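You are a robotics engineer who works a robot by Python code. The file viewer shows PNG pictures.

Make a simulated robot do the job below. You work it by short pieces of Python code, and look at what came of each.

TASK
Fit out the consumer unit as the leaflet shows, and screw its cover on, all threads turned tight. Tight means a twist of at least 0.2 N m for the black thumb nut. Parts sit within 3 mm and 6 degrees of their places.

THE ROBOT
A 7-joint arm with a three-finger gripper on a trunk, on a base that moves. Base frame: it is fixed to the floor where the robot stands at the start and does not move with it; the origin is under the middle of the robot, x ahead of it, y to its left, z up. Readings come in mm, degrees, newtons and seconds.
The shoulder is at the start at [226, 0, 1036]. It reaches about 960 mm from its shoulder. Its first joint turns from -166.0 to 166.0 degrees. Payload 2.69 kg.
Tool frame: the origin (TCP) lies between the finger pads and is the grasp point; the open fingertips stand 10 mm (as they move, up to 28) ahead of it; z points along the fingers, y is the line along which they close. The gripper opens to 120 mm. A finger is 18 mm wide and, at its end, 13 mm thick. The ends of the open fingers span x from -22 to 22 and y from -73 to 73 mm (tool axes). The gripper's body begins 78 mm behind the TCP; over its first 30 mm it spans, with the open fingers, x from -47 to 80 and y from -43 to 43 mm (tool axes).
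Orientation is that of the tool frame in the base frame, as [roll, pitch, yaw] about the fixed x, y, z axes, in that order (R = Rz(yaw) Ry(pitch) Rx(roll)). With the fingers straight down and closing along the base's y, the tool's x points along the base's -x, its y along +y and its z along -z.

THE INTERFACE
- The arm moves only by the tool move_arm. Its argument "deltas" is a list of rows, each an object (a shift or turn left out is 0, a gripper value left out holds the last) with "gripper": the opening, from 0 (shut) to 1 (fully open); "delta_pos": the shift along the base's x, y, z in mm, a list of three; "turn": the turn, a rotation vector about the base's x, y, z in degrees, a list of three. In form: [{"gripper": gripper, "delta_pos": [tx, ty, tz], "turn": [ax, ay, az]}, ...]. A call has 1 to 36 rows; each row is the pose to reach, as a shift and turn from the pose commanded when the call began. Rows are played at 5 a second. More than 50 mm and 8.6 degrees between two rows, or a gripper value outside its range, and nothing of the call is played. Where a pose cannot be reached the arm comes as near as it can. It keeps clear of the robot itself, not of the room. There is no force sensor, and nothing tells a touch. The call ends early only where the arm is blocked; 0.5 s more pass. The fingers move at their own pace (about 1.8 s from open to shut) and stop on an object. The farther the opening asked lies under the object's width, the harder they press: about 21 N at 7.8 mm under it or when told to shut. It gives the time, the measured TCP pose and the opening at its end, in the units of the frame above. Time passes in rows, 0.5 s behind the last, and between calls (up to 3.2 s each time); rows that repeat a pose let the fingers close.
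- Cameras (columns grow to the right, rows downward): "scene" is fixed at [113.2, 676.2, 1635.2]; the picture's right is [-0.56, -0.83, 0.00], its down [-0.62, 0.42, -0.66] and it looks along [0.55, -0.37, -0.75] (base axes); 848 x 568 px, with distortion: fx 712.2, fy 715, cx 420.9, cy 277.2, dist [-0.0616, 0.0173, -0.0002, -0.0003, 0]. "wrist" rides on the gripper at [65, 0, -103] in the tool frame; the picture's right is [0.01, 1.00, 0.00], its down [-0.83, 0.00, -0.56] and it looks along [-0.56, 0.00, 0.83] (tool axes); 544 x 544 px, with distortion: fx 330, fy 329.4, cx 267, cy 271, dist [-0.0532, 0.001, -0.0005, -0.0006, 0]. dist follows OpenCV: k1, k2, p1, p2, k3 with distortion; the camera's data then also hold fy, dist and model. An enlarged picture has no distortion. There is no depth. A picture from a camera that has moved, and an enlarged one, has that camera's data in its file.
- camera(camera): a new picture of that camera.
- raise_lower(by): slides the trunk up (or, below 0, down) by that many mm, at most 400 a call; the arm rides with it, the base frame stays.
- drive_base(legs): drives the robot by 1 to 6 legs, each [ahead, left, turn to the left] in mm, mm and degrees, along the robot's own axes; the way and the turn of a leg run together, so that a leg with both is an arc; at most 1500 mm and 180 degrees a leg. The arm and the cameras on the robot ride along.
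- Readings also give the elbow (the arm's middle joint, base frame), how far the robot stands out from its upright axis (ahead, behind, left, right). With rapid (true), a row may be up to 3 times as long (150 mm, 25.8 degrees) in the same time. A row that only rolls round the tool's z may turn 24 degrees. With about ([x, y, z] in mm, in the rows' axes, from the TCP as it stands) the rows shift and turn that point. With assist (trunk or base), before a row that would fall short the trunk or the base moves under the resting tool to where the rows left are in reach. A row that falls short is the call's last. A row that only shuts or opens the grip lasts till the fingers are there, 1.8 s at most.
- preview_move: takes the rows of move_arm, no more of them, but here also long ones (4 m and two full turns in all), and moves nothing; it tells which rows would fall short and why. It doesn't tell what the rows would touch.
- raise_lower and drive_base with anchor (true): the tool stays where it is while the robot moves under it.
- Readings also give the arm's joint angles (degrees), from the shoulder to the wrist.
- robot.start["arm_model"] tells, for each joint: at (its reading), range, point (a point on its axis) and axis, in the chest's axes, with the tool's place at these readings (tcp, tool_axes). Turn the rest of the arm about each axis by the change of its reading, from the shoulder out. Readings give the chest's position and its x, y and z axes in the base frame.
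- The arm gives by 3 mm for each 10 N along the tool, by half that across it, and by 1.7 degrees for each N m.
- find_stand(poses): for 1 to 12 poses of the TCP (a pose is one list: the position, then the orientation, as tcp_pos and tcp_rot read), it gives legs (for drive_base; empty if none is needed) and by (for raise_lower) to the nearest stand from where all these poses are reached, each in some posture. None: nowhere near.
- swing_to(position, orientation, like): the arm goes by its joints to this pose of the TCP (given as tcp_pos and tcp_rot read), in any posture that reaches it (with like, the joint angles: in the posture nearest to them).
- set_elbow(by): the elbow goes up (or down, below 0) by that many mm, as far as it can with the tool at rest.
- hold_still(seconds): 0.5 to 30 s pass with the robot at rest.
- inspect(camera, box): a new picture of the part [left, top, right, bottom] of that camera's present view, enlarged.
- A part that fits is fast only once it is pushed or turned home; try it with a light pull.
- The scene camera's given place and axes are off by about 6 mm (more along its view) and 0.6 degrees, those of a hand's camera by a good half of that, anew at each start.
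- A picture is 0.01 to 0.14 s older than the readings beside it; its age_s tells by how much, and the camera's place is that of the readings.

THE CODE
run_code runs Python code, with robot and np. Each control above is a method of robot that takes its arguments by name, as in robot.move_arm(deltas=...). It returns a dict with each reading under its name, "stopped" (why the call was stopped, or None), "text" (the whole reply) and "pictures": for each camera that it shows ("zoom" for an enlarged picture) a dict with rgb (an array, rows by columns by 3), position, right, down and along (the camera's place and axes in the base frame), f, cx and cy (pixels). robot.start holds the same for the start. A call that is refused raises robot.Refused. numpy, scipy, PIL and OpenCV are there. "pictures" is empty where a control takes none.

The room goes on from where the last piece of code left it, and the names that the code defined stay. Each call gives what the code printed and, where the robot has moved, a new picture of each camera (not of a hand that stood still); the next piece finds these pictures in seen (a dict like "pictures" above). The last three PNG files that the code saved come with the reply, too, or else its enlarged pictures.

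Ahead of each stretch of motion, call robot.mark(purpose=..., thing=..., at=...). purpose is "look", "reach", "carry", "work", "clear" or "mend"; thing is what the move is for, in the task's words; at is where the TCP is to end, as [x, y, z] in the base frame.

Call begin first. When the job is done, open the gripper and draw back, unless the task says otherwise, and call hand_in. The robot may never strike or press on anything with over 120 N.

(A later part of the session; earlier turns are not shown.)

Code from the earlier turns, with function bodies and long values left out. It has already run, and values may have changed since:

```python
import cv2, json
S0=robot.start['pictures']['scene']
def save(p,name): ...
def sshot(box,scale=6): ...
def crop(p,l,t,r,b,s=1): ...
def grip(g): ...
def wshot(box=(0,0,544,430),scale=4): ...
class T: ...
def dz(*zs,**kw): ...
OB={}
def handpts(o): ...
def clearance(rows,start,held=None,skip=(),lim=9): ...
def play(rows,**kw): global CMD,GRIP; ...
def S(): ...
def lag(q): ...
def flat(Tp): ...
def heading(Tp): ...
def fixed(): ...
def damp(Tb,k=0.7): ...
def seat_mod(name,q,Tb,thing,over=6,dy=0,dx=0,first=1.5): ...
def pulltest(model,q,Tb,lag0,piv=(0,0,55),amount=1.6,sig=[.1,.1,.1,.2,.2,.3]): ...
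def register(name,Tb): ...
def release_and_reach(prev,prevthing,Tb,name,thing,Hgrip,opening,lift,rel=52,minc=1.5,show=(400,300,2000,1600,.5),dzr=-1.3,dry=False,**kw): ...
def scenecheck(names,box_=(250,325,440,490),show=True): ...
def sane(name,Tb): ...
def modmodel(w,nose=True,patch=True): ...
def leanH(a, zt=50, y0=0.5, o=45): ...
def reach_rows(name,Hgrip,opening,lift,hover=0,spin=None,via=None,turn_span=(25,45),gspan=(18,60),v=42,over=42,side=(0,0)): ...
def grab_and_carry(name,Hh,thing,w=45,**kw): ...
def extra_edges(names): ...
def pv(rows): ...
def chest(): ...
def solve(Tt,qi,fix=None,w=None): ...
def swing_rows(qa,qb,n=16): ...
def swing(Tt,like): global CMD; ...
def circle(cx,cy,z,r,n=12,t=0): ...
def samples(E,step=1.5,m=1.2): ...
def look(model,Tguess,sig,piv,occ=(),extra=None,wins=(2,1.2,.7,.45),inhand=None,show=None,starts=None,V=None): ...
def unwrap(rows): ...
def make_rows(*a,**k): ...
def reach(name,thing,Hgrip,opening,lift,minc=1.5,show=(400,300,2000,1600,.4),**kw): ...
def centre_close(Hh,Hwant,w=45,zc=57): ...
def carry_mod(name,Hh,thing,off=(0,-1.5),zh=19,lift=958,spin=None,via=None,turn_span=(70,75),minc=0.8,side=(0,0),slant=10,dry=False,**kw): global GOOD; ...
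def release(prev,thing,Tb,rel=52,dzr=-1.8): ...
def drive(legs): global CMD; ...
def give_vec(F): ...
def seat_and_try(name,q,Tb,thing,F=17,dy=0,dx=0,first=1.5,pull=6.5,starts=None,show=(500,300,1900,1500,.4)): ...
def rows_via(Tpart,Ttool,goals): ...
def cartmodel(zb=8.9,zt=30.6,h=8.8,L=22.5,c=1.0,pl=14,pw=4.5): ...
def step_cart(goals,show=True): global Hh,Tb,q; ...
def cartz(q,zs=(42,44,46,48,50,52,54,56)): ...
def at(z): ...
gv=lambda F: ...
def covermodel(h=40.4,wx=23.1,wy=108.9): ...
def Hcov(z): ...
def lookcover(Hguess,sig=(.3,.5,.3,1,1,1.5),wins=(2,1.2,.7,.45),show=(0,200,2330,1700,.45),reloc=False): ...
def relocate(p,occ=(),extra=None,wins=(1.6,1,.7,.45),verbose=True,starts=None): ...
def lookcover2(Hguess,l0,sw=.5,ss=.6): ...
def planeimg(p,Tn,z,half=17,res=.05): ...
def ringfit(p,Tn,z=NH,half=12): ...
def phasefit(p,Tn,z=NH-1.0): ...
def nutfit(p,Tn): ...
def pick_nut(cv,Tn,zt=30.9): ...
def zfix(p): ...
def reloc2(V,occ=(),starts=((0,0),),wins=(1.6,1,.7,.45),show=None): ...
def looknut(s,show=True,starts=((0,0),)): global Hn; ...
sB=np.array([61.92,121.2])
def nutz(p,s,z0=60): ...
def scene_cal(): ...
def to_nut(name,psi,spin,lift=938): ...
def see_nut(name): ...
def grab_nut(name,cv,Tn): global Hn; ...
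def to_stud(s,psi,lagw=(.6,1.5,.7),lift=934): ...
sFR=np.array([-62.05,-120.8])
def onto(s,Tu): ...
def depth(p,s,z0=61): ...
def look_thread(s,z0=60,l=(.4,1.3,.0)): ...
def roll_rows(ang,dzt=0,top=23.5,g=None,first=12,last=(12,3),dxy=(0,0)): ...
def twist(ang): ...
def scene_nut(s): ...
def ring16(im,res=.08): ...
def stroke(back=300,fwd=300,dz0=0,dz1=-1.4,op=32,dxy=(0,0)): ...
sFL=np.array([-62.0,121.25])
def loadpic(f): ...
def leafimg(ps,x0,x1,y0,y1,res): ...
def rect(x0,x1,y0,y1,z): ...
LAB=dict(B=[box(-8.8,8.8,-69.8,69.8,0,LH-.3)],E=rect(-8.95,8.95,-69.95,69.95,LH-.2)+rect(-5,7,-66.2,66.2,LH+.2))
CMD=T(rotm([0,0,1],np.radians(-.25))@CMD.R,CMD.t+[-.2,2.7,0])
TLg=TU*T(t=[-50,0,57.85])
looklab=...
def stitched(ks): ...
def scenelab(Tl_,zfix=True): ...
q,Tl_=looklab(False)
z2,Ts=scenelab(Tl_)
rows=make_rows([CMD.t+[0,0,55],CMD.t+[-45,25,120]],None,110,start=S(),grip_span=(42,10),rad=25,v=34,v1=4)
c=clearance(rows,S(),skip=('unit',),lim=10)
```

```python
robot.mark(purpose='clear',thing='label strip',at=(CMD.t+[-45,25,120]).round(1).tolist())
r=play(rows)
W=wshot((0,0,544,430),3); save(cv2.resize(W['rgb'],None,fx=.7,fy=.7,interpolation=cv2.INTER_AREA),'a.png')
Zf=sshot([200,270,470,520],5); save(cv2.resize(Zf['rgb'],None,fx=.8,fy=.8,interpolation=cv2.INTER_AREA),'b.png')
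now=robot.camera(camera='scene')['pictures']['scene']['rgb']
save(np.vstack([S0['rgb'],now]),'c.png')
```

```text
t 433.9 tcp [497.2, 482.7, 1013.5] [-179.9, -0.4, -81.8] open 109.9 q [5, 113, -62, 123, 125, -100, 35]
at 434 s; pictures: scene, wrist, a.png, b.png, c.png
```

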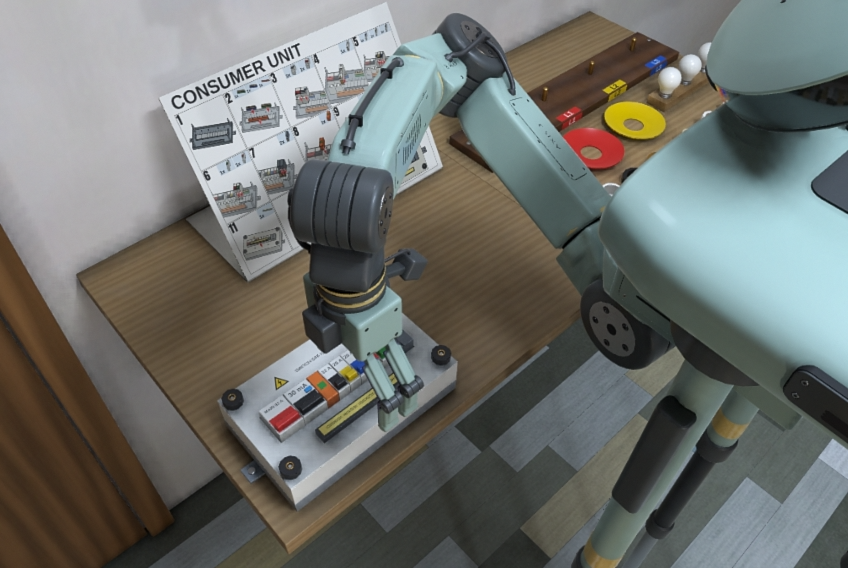

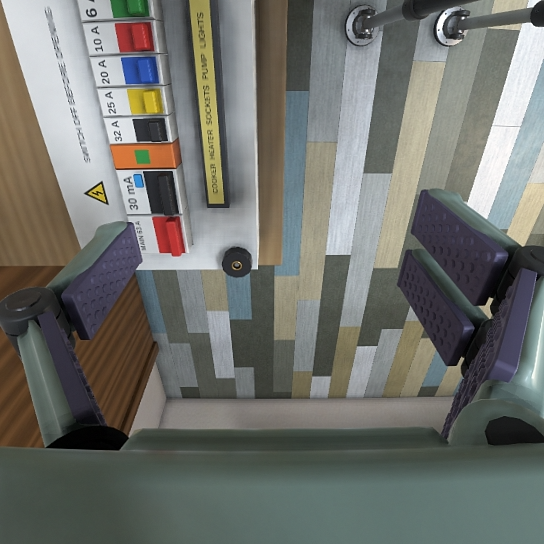

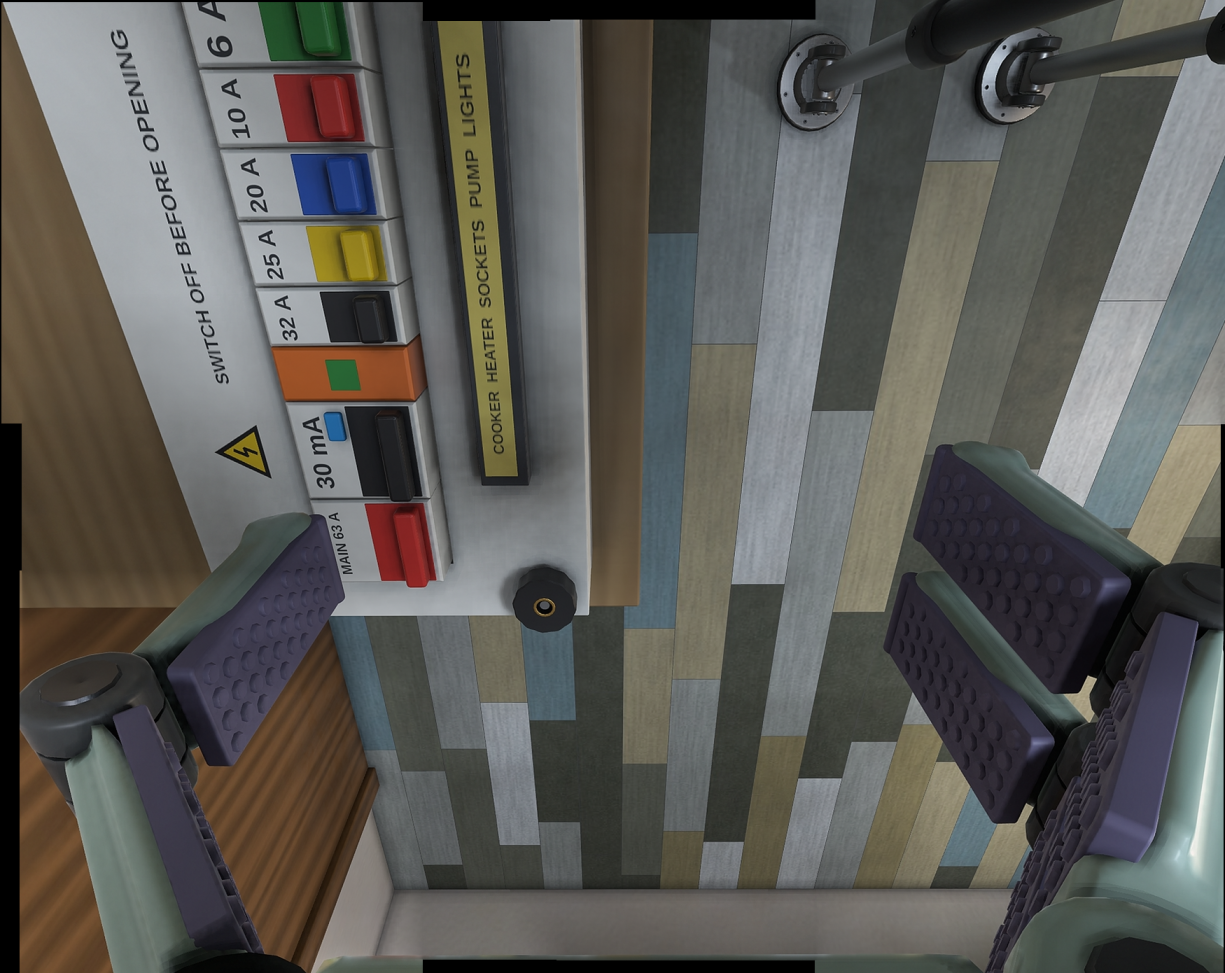

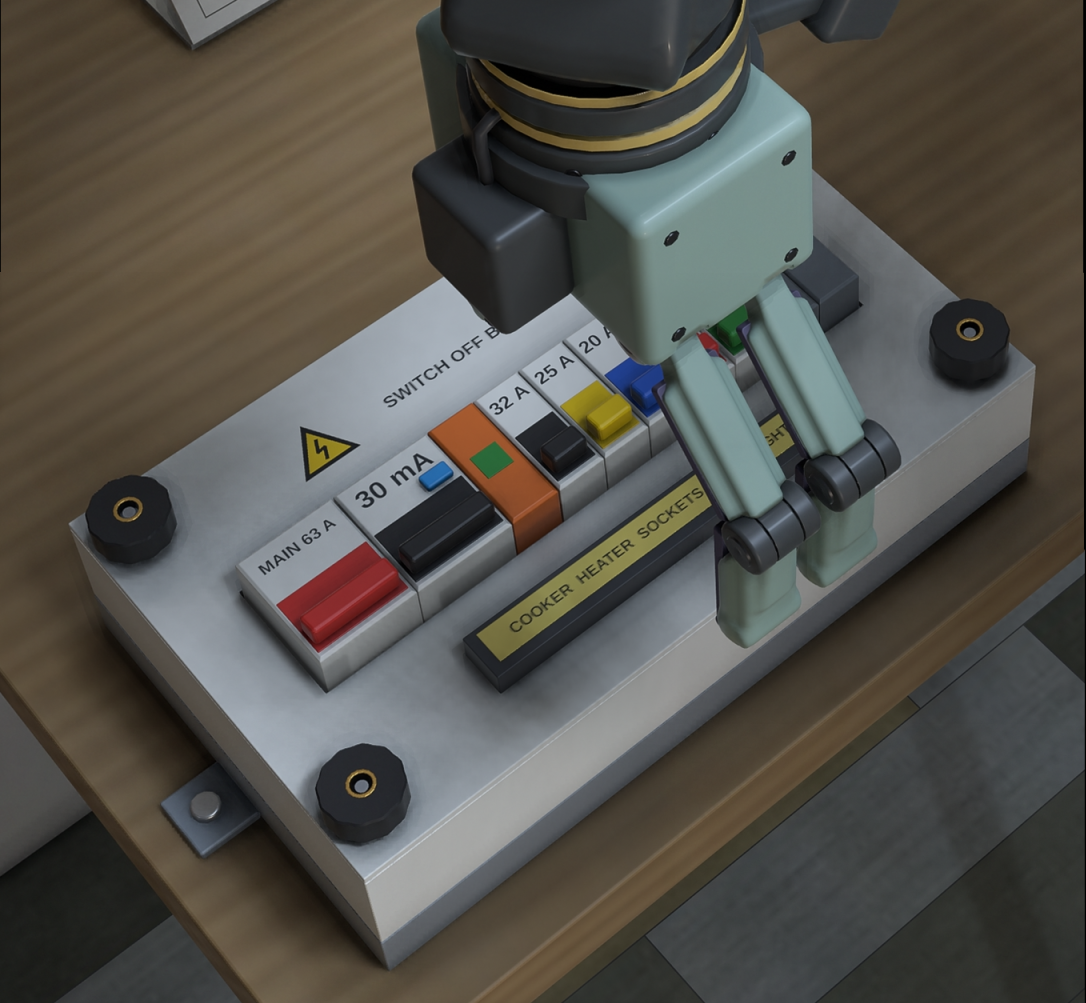

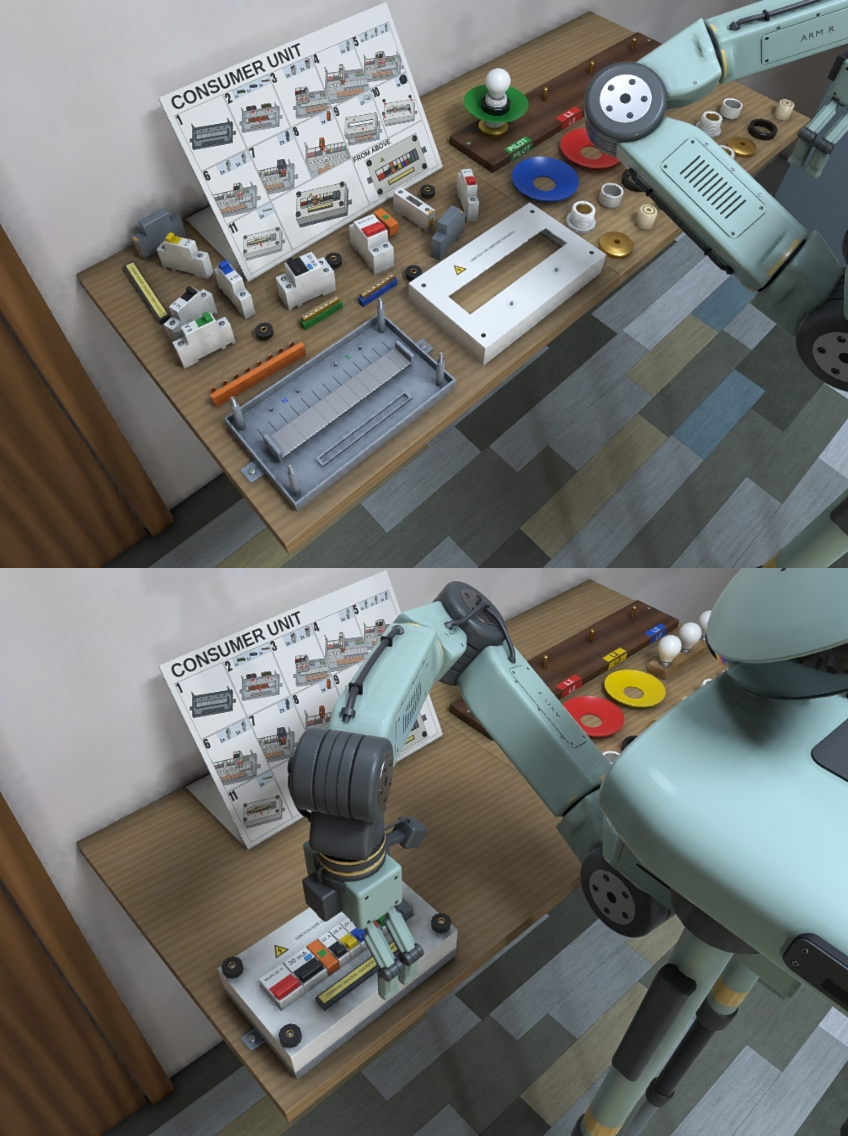

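```python
tl=[scene_nut(s_) for s_ in (sB,sFL,sFR)]; save(np.hstack(tl),'a.png')
z2,Ts=scenelab(TLg*T(t=[0,0,1.29]))
```

```text
stud tip 1.49 mm under the ring (side -0.08, score 0.28)
  scene ring z (np.float64(60.44), array([-0.  , -0.02]), np.float64(4.48), np.float64(1.0))
  stud tip 1.40 mm under the ring (side -0.08, score 0.30)
  scene ring z (np.float64(60.47), array([0.05, 0.13]), np.float64(4.44), np.float64(1.0))
  stud tip 1.65 mm under the ring (side 0.00, score 0.29)
  scene ring z (np.float64(59.91), array([0.11, 0.1 ]), np.float64(4.47), np.float64(1.0))
  fit [(179, 216, 0.01)] corr [ 0.01 -0.02 -0.08  0.1   0.1   0.  ]
scene: label vs place t=[0.11, 0.11, 1.29] rpy=[0.01, -0.02, -0.08]
at 434 s; pictures: a.png
```

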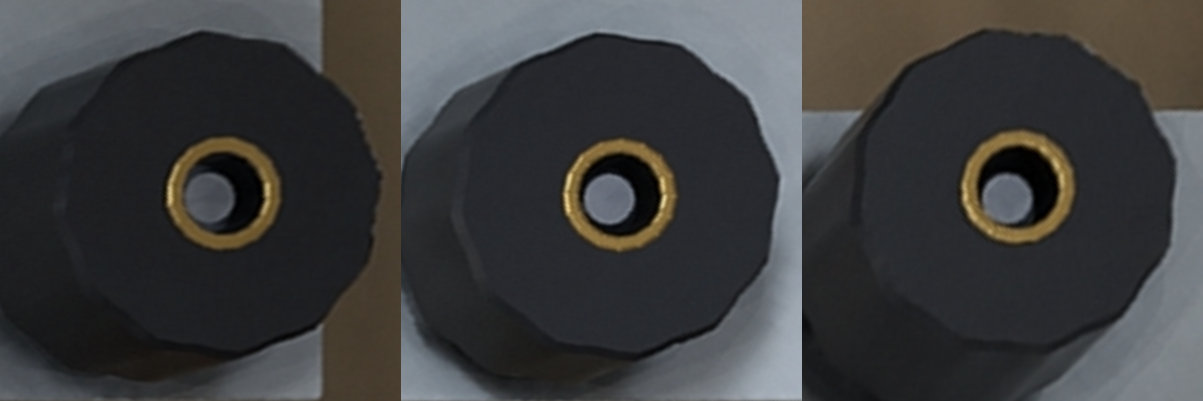

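Request:
hand_in()

```text
Handed in.
```

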